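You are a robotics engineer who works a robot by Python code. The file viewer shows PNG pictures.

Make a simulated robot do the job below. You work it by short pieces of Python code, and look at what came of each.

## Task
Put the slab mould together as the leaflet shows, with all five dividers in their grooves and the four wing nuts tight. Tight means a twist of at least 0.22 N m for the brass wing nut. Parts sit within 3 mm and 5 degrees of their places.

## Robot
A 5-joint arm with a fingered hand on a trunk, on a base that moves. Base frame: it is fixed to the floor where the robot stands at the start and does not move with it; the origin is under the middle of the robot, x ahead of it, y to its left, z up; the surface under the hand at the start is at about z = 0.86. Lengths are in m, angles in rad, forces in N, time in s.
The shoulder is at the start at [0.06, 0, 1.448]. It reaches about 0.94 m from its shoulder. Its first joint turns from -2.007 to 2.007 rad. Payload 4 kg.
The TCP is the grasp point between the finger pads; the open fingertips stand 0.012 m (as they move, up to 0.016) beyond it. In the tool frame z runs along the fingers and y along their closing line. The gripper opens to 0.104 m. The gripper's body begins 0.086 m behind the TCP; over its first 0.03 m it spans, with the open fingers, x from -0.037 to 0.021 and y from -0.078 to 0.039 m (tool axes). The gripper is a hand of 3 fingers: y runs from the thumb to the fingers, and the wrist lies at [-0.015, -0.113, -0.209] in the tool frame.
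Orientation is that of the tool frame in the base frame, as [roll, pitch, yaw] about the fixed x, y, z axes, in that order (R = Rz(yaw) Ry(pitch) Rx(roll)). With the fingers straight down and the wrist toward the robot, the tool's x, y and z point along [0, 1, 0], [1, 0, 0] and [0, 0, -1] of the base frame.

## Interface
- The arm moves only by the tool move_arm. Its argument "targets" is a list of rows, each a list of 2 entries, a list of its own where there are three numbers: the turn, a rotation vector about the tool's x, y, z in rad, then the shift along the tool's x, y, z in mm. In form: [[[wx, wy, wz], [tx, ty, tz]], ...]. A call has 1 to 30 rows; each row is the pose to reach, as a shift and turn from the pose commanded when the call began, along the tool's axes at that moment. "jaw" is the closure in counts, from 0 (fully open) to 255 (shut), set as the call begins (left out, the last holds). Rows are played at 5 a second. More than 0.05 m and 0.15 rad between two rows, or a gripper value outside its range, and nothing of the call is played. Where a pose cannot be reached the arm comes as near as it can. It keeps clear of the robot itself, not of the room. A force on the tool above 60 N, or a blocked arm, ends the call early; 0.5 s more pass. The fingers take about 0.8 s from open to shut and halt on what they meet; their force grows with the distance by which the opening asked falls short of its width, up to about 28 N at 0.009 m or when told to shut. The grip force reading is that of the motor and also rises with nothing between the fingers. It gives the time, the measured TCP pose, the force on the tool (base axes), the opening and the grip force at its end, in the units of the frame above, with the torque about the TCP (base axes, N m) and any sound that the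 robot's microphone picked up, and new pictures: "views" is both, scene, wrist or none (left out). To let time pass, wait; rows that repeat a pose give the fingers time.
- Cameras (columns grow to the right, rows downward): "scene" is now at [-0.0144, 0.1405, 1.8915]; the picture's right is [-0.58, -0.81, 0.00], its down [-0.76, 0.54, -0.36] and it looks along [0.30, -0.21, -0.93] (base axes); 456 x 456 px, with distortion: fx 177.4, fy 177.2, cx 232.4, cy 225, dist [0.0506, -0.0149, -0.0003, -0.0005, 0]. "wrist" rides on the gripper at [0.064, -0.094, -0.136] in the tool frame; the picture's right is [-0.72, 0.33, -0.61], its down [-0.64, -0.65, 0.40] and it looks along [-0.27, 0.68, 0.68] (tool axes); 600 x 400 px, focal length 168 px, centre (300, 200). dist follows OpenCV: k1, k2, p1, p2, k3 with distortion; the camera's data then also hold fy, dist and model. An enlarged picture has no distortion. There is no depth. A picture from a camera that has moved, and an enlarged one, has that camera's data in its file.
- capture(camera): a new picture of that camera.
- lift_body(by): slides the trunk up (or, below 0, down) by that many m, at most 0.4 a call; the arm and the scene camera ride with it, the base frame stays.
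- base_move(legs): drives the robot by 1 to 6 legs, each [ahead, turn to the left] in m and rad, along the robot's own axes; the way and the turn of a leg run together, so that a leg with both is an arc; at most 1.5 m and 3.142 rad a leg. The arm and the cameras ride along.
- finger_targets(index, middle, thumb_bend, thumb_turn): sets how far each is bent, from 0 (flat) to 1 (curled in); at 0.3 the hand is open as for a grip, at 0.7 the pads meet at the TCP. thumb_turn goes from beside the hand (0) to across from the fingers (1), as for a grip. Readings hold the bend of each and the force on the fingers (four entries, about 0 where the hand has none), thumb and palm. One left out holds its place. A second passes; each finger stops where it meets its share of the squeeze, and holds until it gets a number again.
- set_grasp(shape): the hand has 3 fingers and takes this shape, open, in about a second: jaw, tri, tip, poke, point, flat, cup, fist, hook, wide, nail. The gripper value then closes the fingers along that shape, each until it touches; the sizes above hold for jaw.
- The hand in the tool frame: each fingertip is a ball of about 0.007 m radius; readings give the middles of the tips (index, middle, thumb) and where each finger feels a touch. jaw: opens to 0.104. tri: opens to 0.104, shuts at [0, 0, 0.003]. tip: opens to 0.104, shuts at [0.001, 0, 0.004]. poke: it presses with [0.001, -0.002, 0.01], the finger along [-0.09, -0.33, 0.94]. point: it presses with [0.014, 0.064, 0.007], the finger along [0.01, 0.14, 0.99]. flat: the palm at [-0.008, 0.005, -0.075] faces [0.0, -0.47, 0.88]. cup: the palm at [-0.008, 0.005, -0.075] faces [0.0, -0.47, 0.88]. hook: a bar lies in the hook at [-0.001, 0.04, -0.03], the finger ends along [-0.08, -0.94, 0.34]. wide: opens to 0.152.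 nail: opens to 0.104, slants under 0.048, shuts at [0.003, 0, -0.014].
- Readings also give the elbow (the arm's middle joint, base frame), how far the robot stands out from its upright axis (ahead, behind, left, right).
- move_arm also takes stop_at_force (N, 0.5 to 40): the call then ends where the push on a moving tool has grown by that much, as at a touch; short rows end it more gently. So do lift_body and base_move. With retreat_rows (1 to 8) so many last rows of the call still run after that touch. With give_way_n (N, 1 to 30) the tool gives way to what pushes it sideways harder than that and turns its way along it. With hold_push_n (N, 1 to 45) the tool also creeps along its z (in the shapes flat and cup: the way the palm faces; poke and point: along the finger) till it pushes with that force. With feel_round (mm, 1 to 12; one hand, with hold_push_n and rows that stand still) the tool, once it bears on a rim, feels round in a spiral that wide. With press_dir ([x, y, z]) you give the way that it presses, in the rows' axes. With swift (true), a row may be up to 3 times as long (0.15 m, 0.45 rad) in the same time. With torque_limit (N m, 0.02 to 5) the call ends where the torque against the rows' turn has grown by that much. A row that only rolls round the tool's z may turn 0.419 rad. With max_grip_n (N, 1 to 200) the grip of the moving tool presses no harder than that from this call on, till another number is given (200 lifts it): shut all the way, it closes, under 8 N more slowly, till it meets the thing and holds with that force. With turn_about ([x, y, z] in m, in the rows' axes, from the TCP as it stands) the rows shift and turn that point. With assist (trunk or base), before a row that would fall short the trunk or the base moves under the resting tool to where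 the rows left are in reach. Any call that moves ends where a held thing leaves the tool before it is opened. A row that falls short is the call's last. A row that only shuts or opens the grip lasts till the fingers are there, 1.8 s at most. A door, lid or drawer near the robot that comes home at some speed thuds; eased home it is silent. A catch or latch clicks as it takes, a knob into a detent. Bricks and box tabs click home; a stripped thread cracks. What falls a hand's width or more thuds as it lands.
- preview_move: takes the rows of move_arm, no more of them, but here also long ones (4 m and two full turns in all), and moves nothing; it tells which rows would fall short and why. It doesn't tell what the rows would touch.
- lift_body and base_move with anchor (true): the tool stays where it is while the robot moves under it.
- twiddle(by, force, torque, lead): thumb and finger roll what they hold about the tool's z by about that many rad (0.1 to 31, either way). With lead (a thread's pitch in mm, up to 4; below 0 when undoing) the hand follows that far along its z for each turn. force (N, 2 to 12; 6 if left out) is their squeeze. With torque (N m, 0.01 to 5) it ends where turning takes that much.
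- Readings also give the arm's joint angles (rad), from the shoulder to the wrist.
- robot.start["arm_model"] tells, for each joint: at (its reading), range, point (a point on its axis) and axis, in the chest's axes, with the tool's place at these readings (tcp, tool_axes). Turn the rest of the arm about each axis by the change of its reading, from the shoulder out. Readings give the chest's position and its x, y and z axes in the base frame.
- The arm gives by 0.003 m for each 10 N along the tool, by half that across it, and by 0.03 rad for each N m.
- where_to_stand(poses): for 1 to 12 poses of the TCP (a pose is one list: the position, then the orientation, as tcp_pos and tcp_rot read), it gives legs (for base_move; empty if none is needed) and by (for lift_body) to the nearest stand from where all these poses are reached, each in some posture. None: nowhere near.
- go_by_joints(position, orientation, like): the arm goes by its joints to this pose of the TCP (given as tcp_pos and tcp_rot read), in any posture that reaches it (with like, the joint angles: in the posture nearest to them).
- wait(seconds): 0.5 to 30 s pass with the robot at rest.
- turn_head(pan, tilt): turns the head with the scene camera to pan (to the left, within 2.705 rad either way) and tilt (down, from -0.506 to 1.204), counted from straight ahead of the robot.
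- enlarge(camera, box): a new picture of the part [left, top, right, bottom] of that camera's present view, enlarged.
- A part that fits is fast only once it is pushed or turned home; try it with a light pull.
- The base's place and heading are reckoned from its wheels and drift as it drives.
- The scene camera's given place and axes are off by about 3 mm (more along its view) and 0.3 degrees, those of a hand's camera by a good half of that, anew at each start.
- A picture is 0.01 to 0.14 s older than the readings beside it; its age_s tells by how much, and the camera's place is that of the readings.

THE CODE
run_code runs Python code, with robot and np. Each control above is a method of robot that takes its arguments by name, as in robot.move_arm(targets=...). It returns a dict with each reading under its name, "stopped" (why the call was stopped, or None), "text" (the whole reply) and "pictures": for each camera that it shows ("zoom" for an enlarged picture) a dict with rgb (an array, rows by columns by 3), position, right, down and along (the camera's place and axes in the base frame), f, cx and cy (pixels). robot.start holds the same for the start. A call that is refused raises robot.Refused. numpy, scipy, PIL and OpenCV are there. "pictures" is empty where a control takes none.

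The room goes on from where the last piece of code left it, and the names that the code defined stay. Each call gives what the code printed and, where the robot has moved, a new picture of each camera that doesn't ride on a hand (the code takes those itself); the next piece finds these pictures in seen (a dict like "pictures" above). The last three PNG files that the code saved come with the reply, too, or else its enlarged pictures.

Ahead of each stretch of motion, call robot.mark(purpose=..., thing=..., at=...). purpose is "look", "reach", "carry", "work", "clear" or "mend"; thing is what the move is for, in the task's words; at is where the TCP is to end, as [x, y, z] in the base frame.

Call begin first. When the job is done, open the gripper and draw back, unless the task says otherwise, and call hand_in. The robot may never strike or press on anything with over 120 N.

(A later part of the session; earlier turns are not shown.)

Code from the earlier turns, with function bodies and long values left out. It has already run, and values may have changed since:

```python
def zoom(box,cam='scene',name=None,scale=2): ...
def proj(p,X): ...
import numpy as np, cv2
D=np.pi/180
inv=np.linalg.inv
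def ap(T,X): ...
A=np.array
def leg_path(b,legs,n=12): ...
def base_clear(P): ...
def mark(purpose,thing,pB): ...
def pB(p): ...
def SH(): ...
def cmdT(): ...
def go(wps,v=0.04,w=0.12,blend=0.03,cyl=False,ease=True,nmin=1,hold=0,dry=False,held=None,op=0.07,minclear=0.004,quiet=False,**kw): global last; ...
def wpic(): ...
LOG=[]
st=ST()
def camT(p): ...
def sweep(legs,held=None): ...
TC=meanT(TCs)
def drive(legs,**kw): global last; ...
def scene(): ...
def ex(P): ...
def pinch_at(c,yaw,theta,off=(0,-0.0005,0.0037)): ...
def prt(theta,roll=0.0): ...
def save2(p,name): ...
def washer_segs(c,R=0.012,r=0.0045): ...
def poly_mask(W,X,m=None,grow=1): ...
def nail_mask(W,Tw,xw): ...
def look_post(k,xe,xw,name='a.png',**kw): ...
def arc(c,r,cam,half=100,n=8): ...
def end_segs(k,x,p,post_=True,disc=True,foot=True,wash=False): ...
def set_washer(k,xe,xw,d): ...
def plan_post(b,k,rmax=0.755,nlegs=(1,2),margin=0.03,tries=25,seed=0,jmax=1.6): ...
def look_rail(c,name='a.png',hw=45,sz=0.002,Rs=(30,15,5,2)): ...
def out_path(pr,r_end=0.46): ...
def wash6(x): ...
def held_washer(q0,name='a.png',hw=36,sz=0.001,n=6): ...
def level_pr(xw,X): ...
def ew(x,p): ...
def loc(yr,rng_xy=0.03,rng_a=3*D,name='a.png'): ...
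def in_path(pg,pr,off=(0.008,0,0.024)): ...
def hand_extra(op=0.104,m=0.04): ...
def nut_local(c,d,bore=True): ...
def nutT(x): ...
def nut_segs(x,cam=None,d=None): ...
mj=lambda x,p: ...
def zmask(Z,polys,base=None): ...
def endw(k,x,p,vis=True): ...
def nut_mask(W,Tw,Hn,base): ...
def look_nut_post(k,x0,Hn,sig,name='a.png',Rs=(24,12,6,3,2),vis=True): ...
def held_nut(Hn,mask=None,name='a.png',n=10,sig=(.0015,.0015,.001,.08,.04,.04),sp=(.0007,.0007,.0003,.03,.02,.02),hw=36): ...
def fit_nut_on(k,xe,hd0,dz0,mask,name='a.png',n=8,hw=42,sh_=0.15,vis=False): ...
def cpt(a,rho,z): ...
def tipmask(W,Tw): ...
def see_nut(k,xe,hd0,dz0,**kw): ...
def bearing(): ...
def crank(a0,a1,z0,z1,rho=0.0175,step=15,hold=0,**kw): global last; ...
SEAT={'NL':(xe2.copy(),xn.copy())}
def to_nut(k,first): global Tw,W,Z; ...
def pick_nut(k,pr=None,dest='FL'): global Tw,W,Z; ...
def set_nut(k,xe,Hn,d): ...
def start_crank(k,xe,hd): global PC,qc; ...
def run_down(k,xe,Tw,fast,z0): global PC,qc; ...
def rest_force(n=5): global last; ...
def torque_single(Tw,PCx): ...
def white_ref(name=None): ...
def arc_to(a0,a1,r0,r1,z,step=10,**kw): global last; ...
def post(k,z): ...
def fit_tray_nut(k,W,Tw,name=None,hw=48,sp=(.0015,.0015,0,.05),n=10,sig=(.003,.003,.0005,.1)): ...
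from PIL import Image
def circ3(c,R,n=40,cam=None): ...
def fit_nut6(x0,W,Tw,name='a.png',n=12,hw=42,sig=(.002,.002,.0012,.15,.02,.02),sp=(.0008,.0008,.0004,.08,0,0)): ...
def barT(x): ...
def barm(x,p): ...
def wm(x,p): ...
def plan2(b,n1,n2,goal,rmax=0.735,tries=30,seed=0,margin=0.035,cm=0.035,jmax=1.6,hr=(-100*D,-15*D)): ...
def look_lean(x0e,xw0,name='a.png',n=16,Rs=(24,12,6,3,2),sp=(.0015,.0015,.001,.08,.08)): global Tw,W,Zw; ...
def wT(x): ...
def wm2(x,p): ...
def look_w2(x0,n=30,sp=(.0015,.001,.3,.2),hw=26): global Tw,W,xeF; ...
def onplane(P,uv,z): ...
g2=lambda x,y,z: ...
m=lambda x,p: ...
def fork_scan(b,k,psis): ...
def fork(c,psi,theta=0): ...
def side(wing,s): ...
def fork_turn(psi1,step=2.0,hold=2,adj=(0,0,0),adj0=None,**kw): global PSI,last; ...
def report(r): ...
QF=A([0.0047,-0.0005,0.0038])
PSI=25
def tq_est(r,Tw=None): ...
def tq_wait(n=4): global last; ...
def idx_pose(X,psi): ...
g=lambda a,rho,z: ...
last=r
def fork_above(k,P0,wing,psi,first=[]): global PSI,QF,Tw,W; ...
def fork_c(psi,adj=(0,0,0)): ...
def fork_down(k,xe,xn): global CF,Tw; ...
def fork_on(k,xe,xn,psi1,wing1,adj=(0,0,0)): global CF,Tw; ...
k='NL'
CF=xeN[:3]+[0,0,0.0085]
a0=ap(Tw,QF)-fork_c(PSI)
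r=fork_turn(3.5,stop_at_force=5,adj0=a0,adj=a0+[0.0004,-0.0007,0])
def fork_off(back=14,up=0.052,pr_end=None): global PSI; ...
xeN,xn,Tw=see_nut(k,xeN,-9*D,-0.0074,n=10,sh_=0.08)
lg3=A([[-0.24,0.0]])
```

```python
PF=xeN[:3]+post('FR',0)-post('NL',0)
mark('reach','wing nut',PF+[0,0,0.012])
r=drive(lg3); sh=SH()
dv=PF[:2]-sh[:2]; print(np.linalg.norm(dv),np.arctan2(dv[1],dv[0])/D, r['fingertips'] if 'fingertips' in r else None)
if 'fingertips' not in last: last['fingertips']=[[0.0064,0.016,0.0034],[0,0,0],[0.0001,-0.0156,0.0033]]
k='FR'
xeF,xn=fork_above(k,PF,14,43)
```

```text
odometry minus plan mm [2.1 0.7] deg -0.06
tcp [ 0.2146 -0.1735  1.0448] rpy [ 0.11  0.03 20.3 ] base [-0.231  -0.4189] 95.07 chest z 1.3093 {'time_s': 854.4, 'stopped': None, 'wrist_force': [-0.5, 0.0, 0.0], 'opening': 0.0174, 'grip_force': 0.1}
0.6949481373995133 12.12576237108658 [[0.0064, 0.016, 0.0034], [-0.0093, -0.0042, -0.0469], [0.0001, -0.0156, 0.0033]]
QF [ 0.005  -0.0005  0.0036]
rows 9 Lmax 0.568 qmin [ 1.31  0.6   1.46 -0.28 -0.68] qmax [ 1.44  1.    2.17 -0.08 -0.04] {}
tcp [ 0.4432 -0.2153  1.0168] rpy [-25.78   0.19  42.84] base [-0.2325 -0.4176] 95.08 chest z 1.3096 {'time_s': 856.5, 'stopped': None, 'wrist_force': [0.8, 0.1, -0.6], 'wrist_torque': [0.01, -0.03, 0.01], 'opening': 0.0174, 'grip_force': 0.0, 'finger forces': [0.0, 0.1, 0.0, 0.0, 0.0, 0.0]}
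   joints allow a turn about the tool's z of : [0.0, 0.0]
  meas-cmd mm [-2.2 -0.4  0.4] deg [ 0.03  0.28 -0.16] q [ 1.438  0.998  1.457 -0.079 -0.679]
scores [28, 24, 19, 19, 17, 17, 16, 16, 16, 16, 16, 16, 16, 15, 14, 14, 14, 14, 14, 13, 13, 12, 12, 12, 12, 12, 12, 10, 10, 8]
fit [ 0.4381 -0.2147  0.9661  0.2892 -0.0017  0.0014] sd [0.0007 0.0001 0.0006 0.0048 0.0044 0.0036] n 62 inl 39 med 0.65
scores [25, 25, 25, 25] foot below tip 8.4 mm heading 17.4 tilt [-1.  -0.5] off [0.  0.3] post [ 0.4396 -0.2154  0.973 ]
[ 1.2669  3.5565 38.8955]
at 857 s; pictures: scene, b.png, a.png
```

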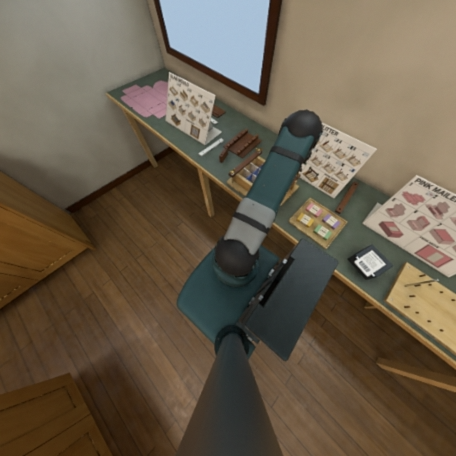

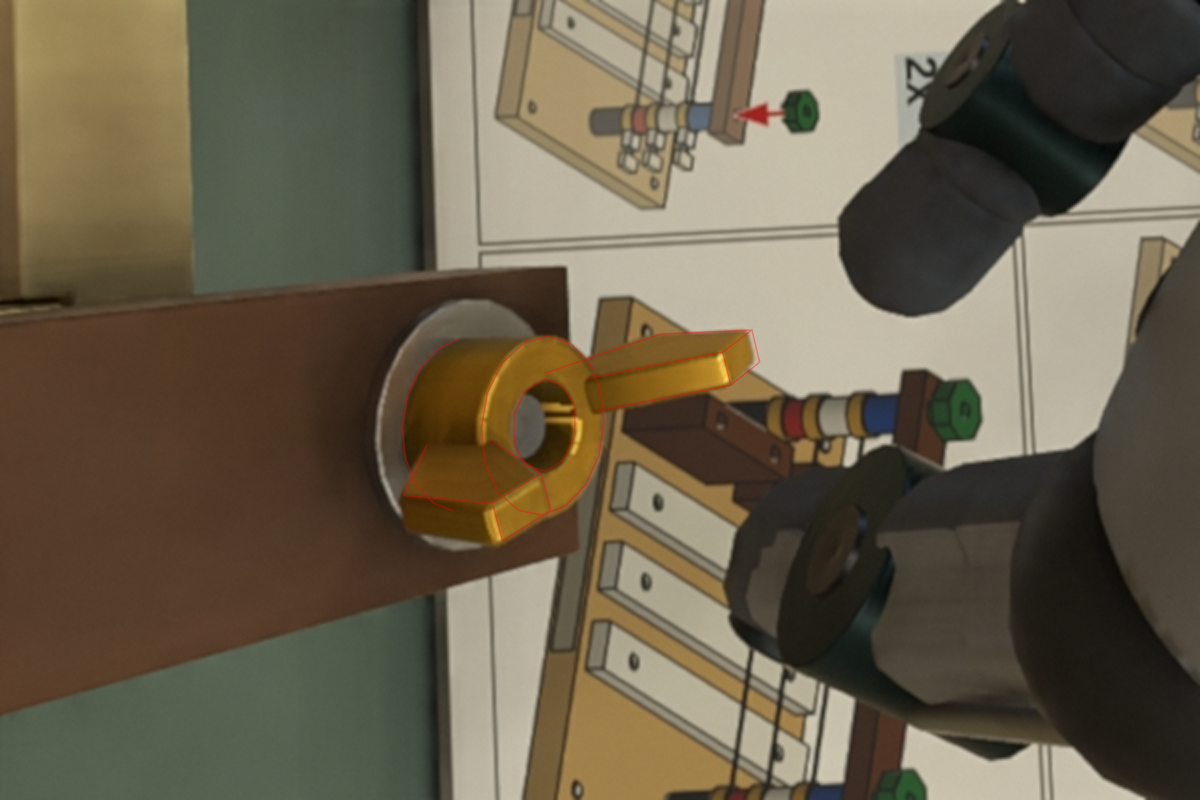

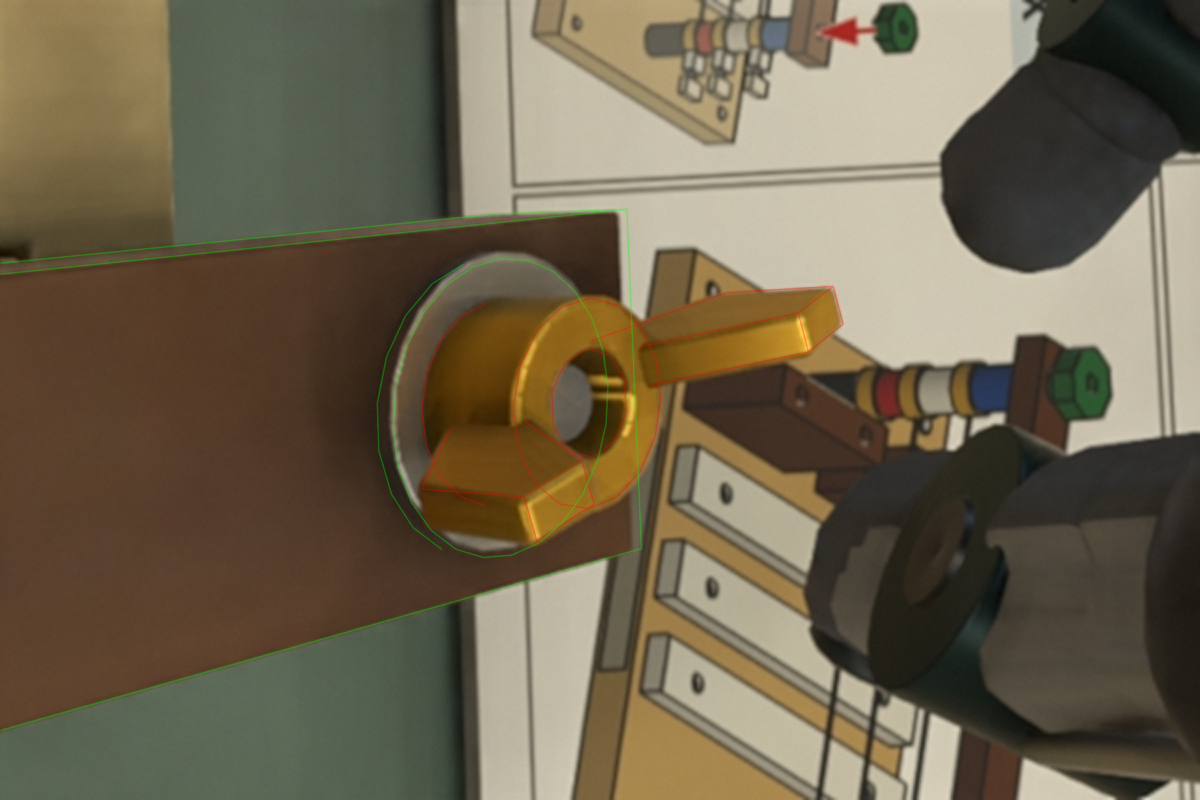

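```python
PSI=47; xeF[0]-=0.0007; xeF[2]-=0.0005
xeF,xn,r=fork_down(k,xeF,xn)
```

```text
None
psi 47.0 F on tool [ 0.1 -0.1  0. ] Tq [-0.01, 0.03, 0.02] ff [0.0, 0.0, 0.0, 0.0, 0.6, 0.0] op 0.0176 tips [0.0064, 0.016, 0.0034] [0.0001, -0.0156, 0.0033] touch [None, None, [0.0061, -0.0153, -0.0034]] 
scores [22, 22, 22, 22] foot below tip 8.0 mm heading 16.6 tilt [-0.9 -1.3] off [-0.   0.4] post [ 0.439  -0.2156  0.9714]
[-0.151   0.6292  9.3122]
at 858 s; pictures: scene, b.png
```

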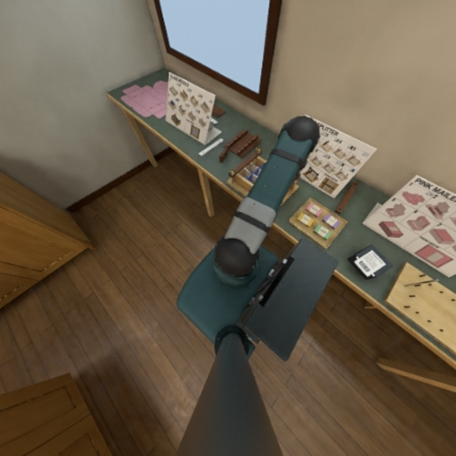

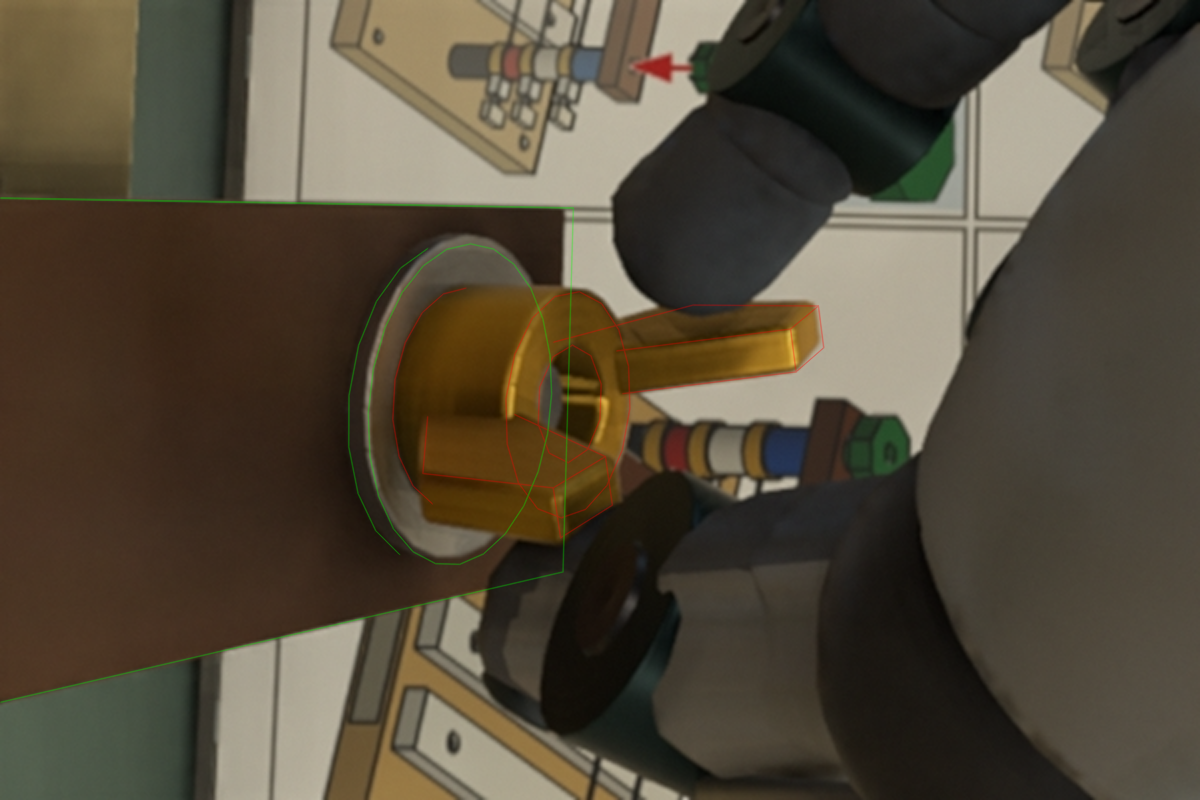

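```python
xeF[0]-=0.0005; xeF[2]-=0.0005
xeF,xn,r=fork_on(k,xeF,xn,12,0,adj=side(5,-0.0007))
```

```text
psi 12.0 F on tool [-0.1  0.6  0.1] Tq [0.0, -0.03, 0.0] ff [2.5, 0.0, 0.0, 0.0, 0.1, 0.0] op 0.0176 tips [0.0054, 0.0173, 0.0044] [0.0001, -0.0156, 0.0033] touch [[0.0015, 0.0139, 0.0031], None, None] 
None
scores [18, 13, 13, 12] foot below tip 6.7 mm heading -11.3 tilt [-0.9 -2. ] off [0.  0.2] post [ 0.4395 -0.2164  0.9733]
[ 0.0327 -1.5691  6.3622]
at 863 s; pictures: scene, a.png
```

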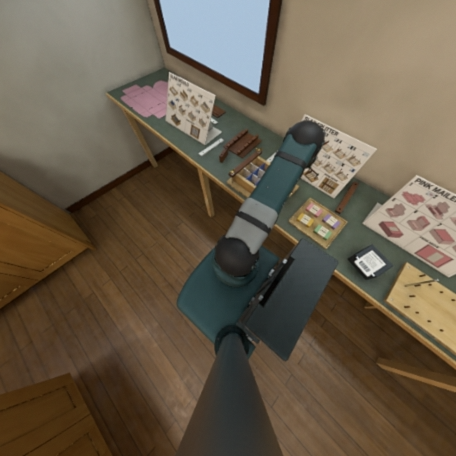

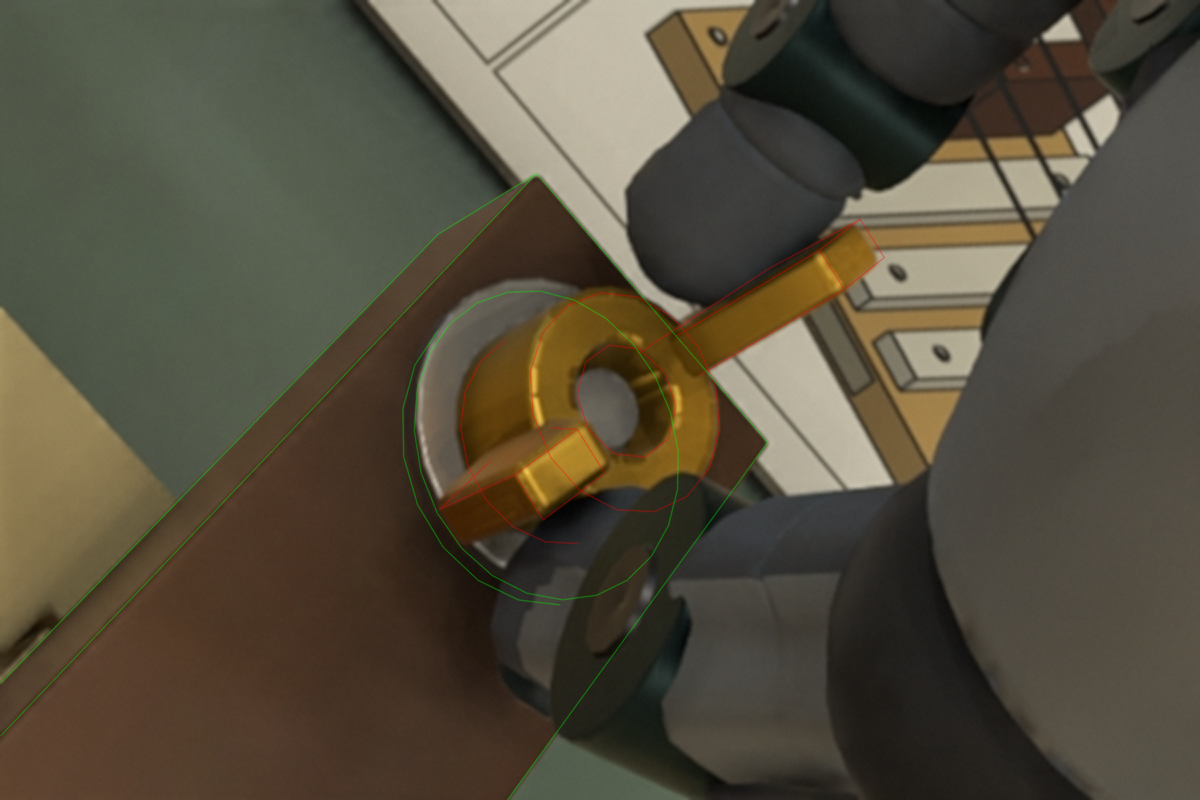

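```python
print(LOG[-1])
print([ (i,[l for l in t.split('\n') if any(w in l for w in ('sound','heard','crack','click','thud'))]) for i,t in enumerate(LOG) if any(w in t for w in ('sound','heard','crack','click','thud'))][-8:], len(LOG))
W=wpic(); Tw=camT(W)@inv(TC); Image.fromarray(W['rgb']).resize((1200,800),Image.BICUBIC).save('b.png')
S=scene(); u=proj(S,post('NR',0.09)); Zs=pB(zoom([int(u[0]-22),int(u[1]-30),int(u[0]+22),int(u[1]+14)],cam='scene')); save2(Zs,'c.png')
```

```text
time_s: 862.9
tcp_pos: [0.093, -0.3296, 0.9823]
tcp_rot: [3.14, 0.018, 1.058]
wrist_force: [2.1, 1.0, 1.0]
mean force: [0.28, 0.53, 0.11]
wrist_torque: [0.0, -0.03, 0.0]
opening: 0.0176
grip_force: 1.1
shape: fingers
bend: [0.62, 0.93, 0.63, 1.0]
finger forces: [2.5, 0.0, 0.0, 0.0, 0.1, 0.0]
fingertips: [[0.0054, 0.0173, 0.0044], [-0.0093, -0.0042, -0.0469], [0.0001, -0.0156, 0.0033]]
touch: [[0.0015, 0.0139, 0.0031], -, -]
joint angles: [1.482, 1.086, 0.0, 1.342, 0.0, 0.066, -0.033]
elbow: [-0.2369, -0.1487, 1.4384]
joints allow a turn about the tool's z of: [0.0, 0.0]
trunk travel left (down, up): [-0.823, 0.167]
robot x, y, heading: [-0.5453, -0.0356, 0.944]
stands out: [0.286, 0.286, 0.326, 0.732]
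chest position: [-0.5439, -0.035, 1.3096]
chest axes: [[0.5861, 0.8102, -0.0002], [-0.8102, 0.5861, 0.0002], [0.0003, 0.0001, 1.0]]
head pan, tilt: [-0.899, 1.1]
[] 339
at 863 s; pictures: b.png, c.png
```

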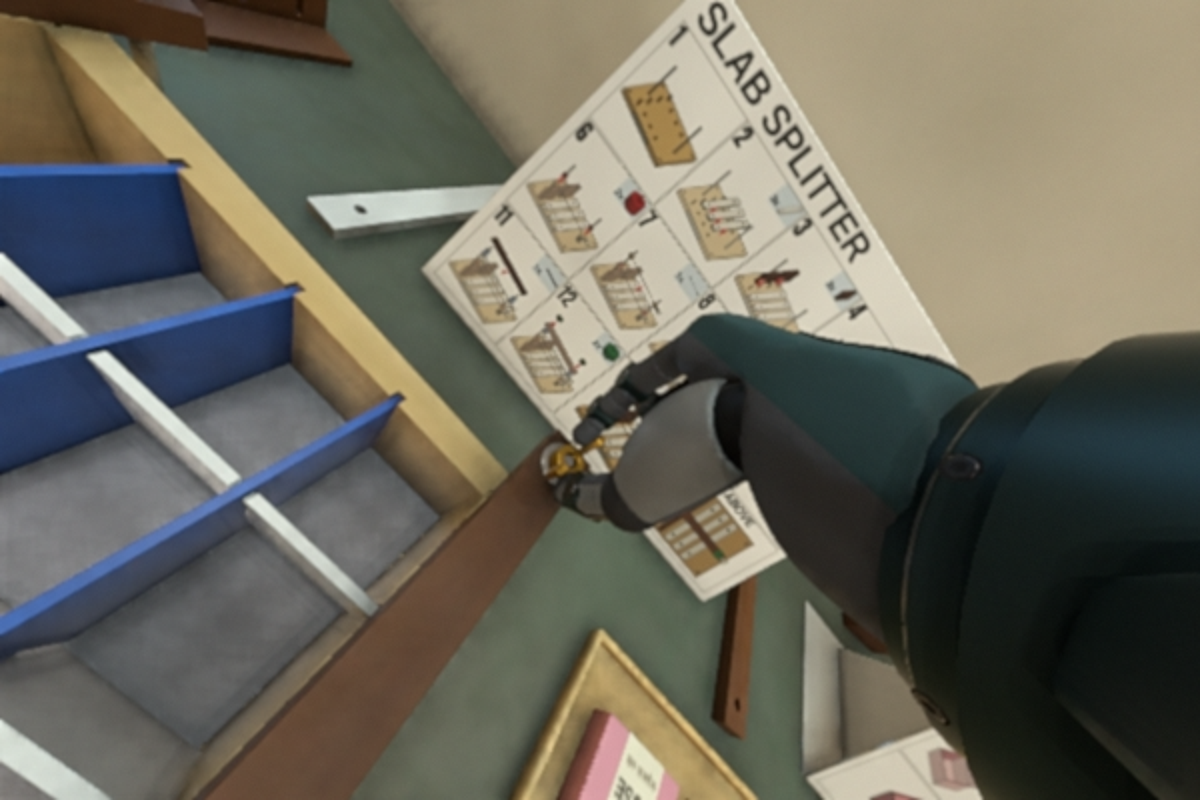

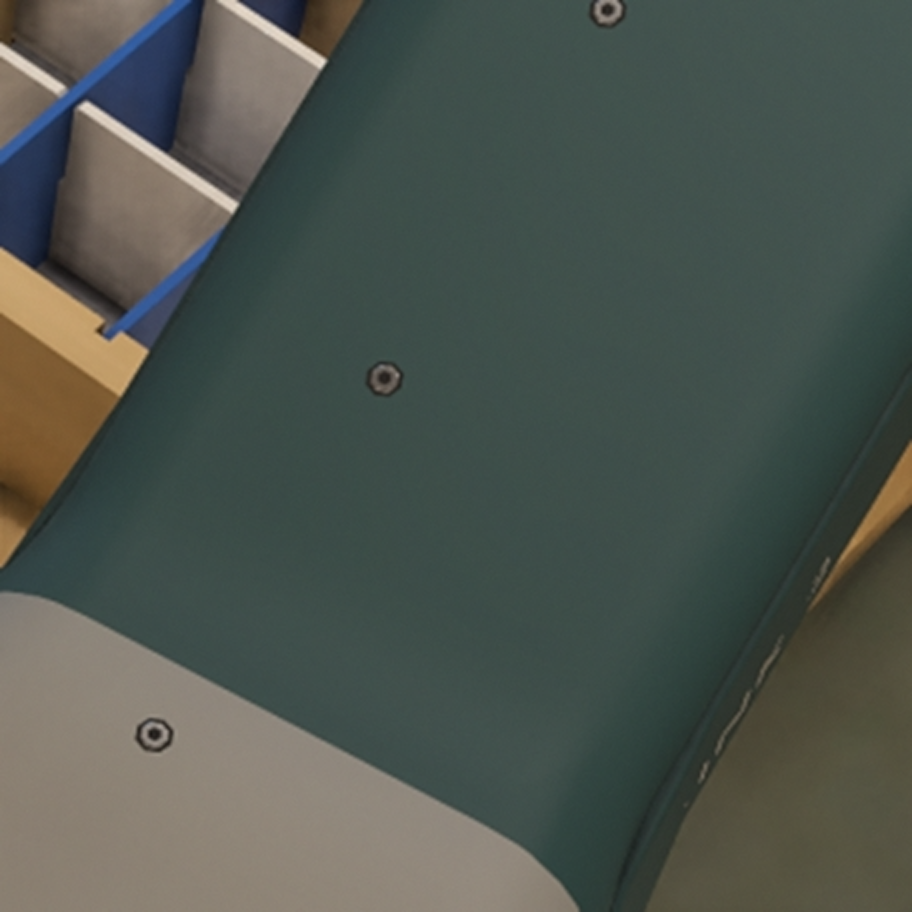

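```python
xeF[2]-=0.001
xeF,xn,r=fork_on(k,xeF,xn,-18,-38,adj=(0,0,0))
```

```text
psi -18.0 F on tool [0.5 2.  0.9] Tq [-0.01, 0.02, 0.09] ff [3.0, 0.1, 0.0, 0.0, 0.5, 0.1] op 0.0186 tips [0.0049, 0.0166, 0.0037] [-0.0008, -0.0163, 0.002] touch [[0.0021, 0.0203, -0.0033], None, [0.0057, -0.0142, 0.0046]] 
(np.float64(0.061), np.float64(34.7))
scores [17, 16, 13, 13] foot below tip 5.2 mm heading -33.2 tilt [-1.8  0.1] off [0.1 0.4] post [ 0.4397 -0.2169  0.9741]
[0.7311 0.2997 6.53  ]
at 867 s; pictures: scene, a.png
```

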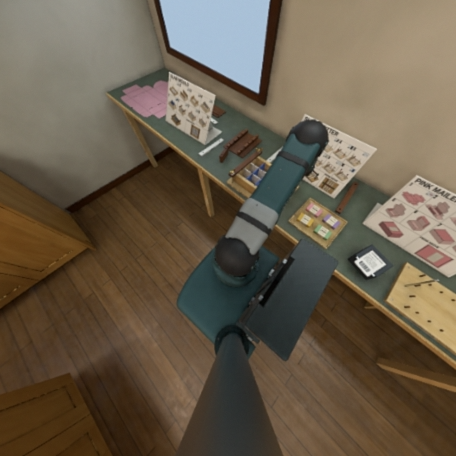

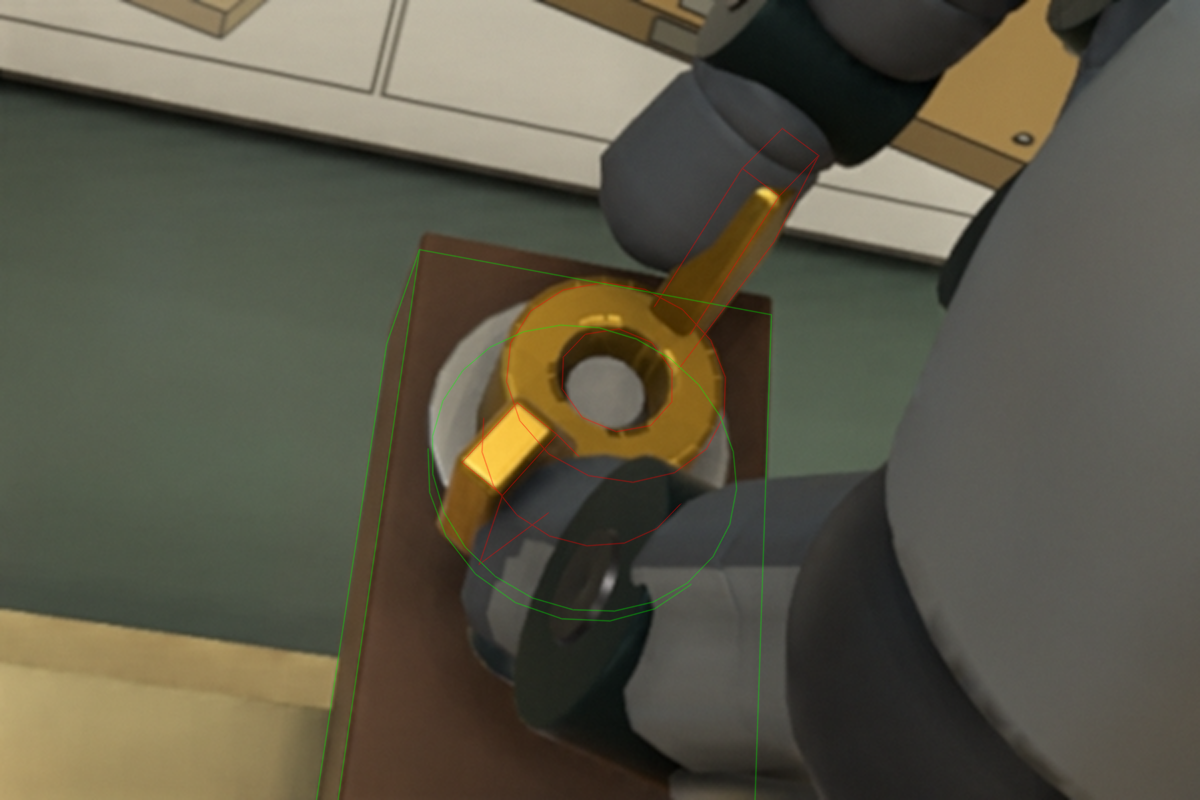

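```python
st.p=Tw[:3,3].copy()
fork_off(back=10,up=0.03)
xeF,xn,Tw=see_nut(k,xeF,-41*D,-0.0076,n=12,sh_=0.12,name='c.png'); SEAT['FR'].update(heading=xn[1]/D,tq=0.06)
k='NR'; PR=xeF[:3]+post('NR',0)-post('FR',0)
mid=fork((PR+xeF[:3])/2+[0,0,0.05],20)
xeR,xn=fork_above(k,PR,14,45,first=[mid])
```

```text
stopped in row 3: the held thing left the tool; the commanded pose is now the measured one -16.2 [3.5, 0.0, 0.1, 0.0, 0.2, 0.0]
None
psi -6.0 F on tool [ 0.1 -1.2  0.5] Tq [-0.04, -0.01, -0.01] ff [0.0, 0.0, 0.1, 0.1, 0.0, 0.0] op 0.0178 tips [0.0065, 0.0163, 0.0039] [-0.0008, -0.016, 0.0045] touch None 
scores [23, 22, 22, 22] foot below tip 9.2 mm heading -33.7 tilt [-0.3 -0.2] off [0.  0.1] post [ 0.4426 -0.2169  0.9741]
QF [ 0.0045 -0.0006  0.0045]
rows 10 Lmax 0.563 qmin [ 1.34  0.61  1.48 -0.57 -0.6 ] qmax [1.49 0.98 2.34 0.01 0.29] {}
tcp [ 0.2008 -0.2225  1.0175] rpy [-22.17   0.19  44.86] base [-0.2327 -0.4178] 95.08 chest z 1.3096 {'time_s': 871.5, 'stopped': None, 'wrist_force': [-0.1, 0.6, 0.2], 'wrist_torque': [0.01, 0.01, -0.01], 'opening': 0.0179, 'grip_force': 0.1, 'finger forces': [0.1, 0.0, 0.0, 0.1, 0.0, 0.0]}
   joints allow a turn about the tool's z of : [0.0, 0.0]
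  meas-cmd mm [ 0.4 -0.5  0.5] deg [-0.11  0.16 -0.14] q [ 1.342  0.639  2.335 -0.567 -0.597]
scores [32, 32, 32, 32, 27, 15, 15, 13, 13, 13, 13, 12, 12, 12, 12, 12, 11, 11, 11, 10, 10, 10, 10, 9, 9, 8, 8, 8, 8, 6]
fit [ 0.1916 -0.2184  0.9668  0.2692  0.0013 -0.0004] sd [0.0006 0.0001 0.0007 0.0042 0.0042 0.0047] n 59 inl 44 med 0.49
scores [34, 33, 33, 33] foot below tip 7.4 mm heading 15.4 tilt [ 1.1 -0.7] off [-0.  -0.1] post [ 0.1924 -0.218   0.9733]
[ 5.8559 -1.3887 38.9656]
at 871 s; pictures: scene, c.png, b.png, a.png
```

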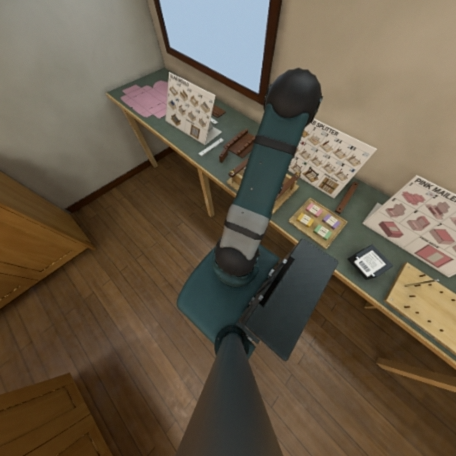

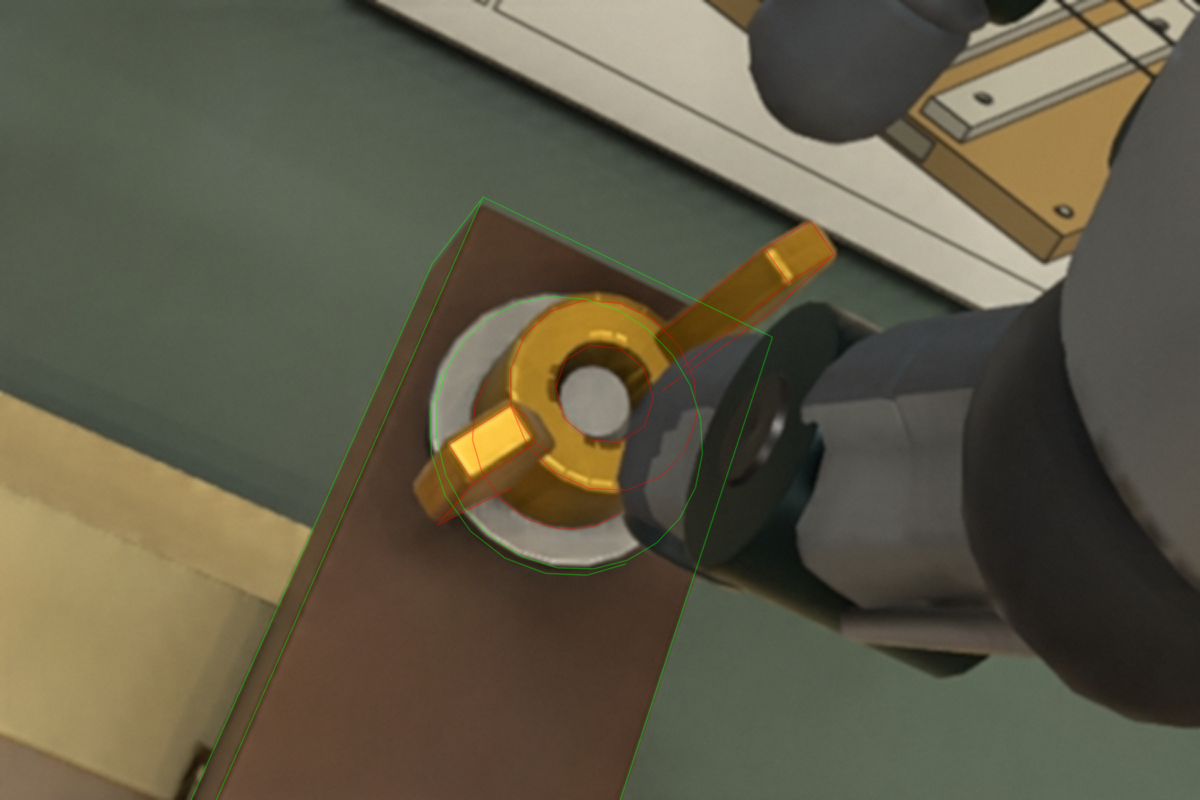

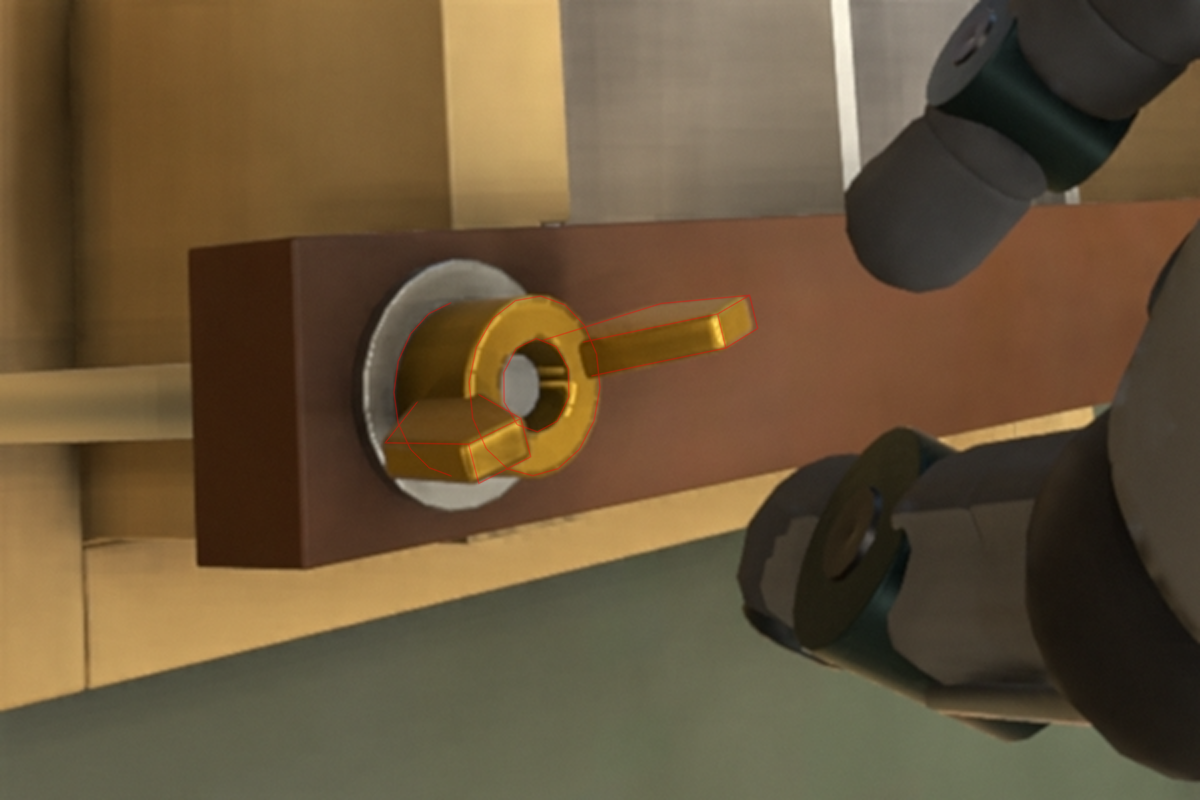

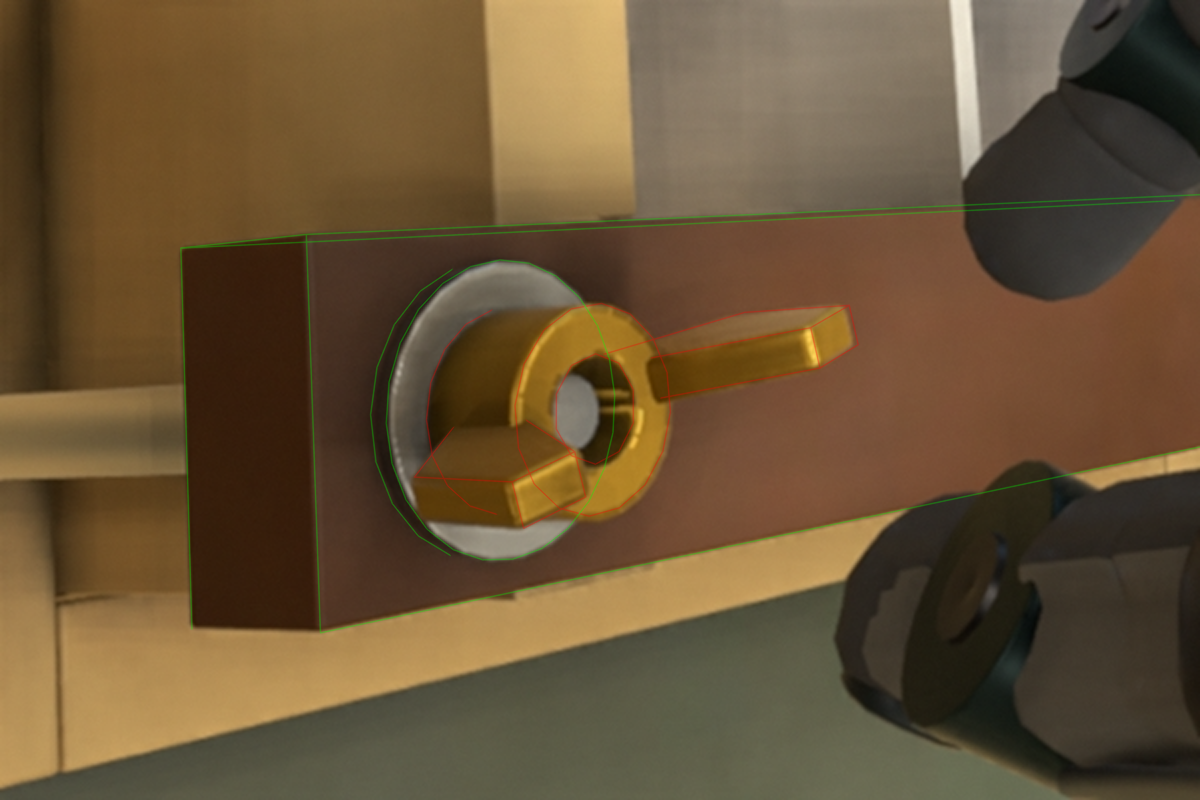

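```python
xeR,xn,r=fork_down(k,xeR,xn)
if not r['stopped']: xeR,xn,r=fork_on(k,xeR,xn,16,-1,adj=side(5,-0.0002))
```

```text
None
psi 45.0 F on tool [-0.4  0.9  0.2] Tq [-0.02, 0.03, 0.0] ff [0.0, 0.0, 0.0, 0.0, 0.0, 0.0] op 0.0179 tips [0.0065, 0.0163, 0.0039] [-0.0008, -0.016, 0.0045] touch None 
scores [30, 30, 30, 30] foot below tip 7.4 mm heading 14.7 tilt [ 0.4 -0.7] off [ 0.  -0.3] post [ 0.1938 -0.2187  0.973 ]
[ 0.2456 -1.3653  8.298 ]
psi 16.0 F on tool [1.  0.9 0.2] Tq [0.0, 0.0, 0.03] ff [4.3, 0.0, 0.0, 0.0, 1.2, 0.0] op 0.016 tips [0.0051, 0.0126, 0.0057] [-0.0001, -0.0169, 0.0038] touch [[0.0006, 0.0118, 0.0049], None, [0.0057, -0.0159, 0.0042]] 
(np.float64(0.077), np.float64(28.2))
scores [18, 18, 18, 18] foot below tip 7.1 mm heading -3.5 tilt [ 0.5 -0. ] off [-0.1 -0.3] post [ 0.1952 -0.2171  0.9749]
[-0.759  -1.5041  7.942 ]
at 877 s; pictures: scene, b.png, a.png
```

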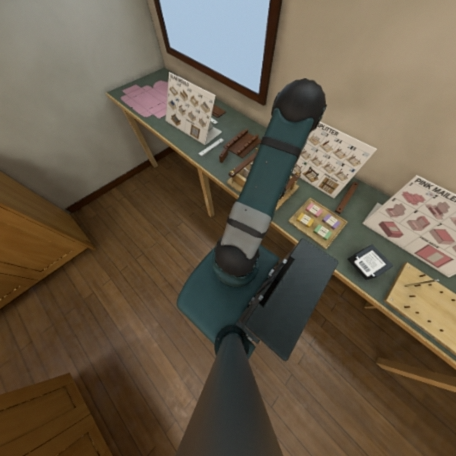

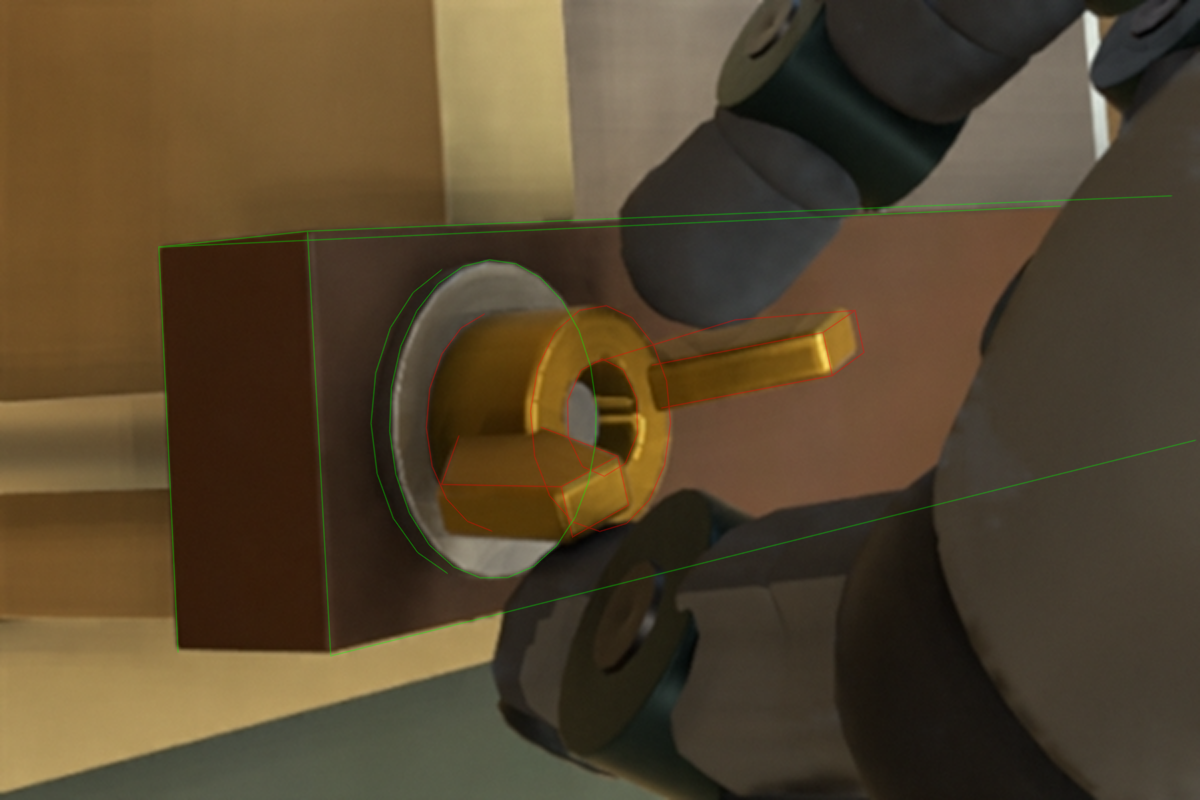

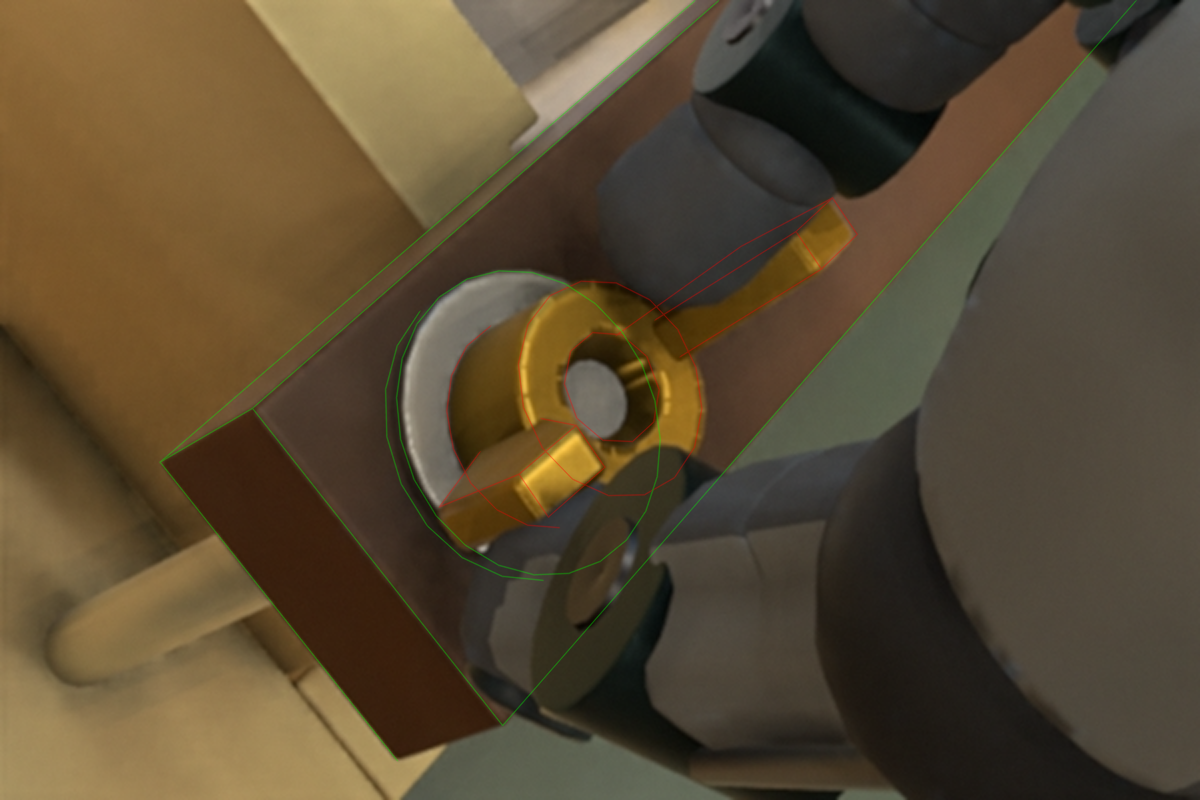

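```python
xeR,xn,r=fork_on(k,xeR,xn,-10,-27,adj=side(-15,0.0004)+A([0.0007,0,0]))
tq_wait(2)
```

```text
STOP stopped in row 5: the held thing left the tool; the commande
psi 8.8 F on tool [ 0.5 -0.2  0.6] Tq [0.0, 0.01, 0.06] ff [2.0, 0.1, 0.0, 0.0, 2.5, 0.0] op 0.0168 tips [0.0056, 0.0141, 0.004] [-0.0001, -0.0169, 0.0038] touch [[0.0009, 0.0134, 0.003], None, [0.0061, -0.015, 0.0055]] 
(np.float64(0.065), np.float64(28.9))
scores [18, 17, 16, 16] foot below tip 6.6 mm heading -34.0 tilt [ 1.  -1.9] off [-0.1 -0.3] post [ 0.1959 -0.2178  0.974 ]
[-0.3655 -1.4486  7.4022]
wrist tz [0.03, 0.01] mean 0.020 fingers [np.float64(0.077), nan]
at 880 s; pictures: scene, a.png
```

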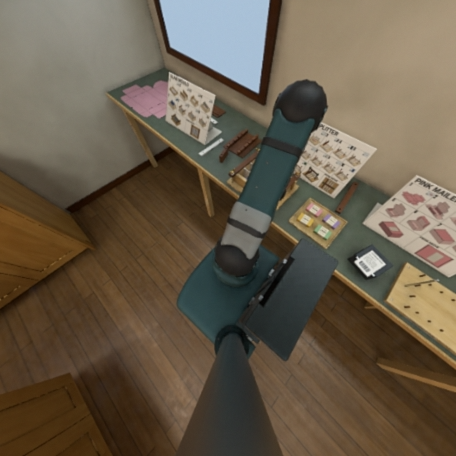

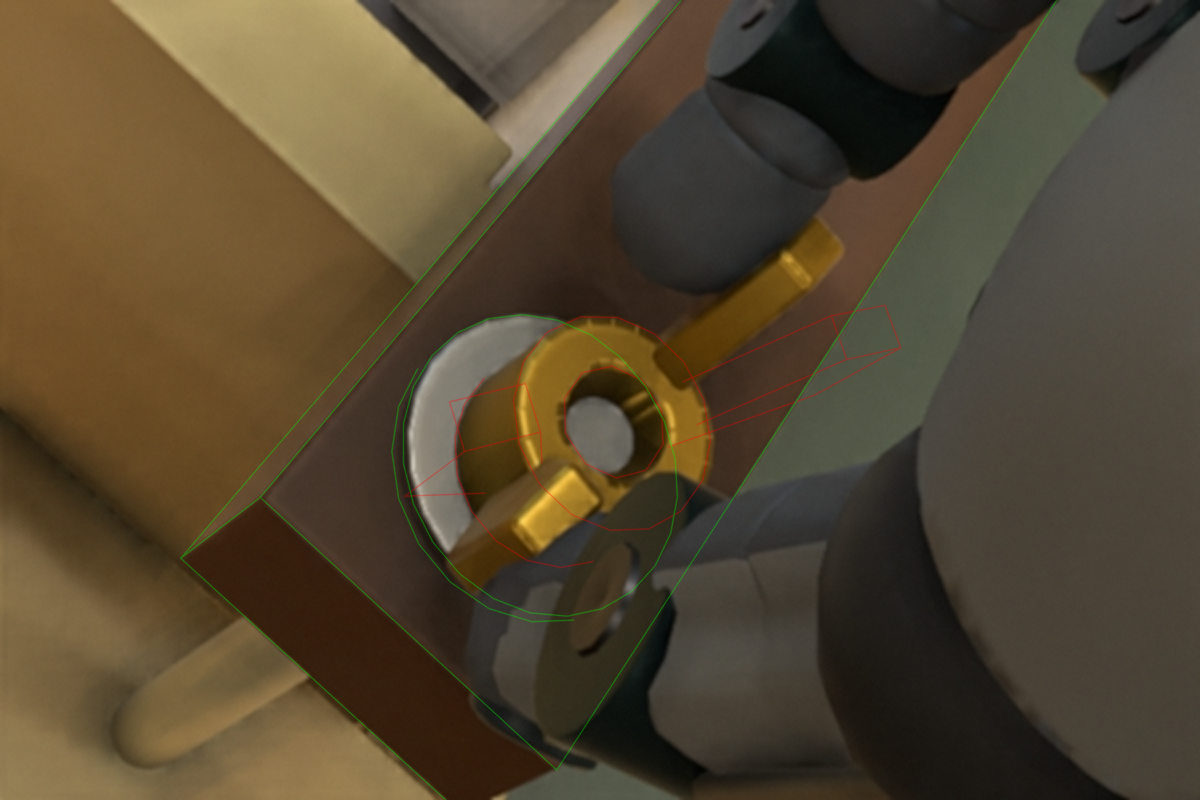

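```python
xeR,xn,Tw=see_nut(k,xeR,-9*D,-0.0073,n=10,sh_=0.06)
xeR,xn,r=fork_on(k,xeR,xn,-13,-30,adj=side(-15,0.0002)+A([0.0005,0,0]))
```

```text
scores [27, 26, 26, 26] foot below tip 6.9 mm heading -11.9 tilt [ 0.5 -0.3] off [-0.  -0.3] post [ 0.1959 -0.218   0.9736]
psi -13.0 F on tool [-0.  -2.1  0.4] Tq [-0.05, 0.01, 0.07] ff [1.5, 0.1, 0.1, 0.0, 3.2, 0.0] op 0.0187 tips [0.0053, 0.0167, 0.0052] [-0.0003, -0.0178, 0.0039] touch [[0.0016, 0.0187, -0.0009], None, [0.0055, -0.015, 0.0054]] 
(np.float64(0.08), np.float64(33.9))
scores [18, 16, 15, 15] foot below tip 6.6 mm heading -28.5 tilt [ 1.3 -0.3] off [ 0.  -0.3] post [ 0.1958 -0.2178  0.9736]
[-1.4413 -0.3028  8.4521]
at 882 s; pictures: scene, a.png
```

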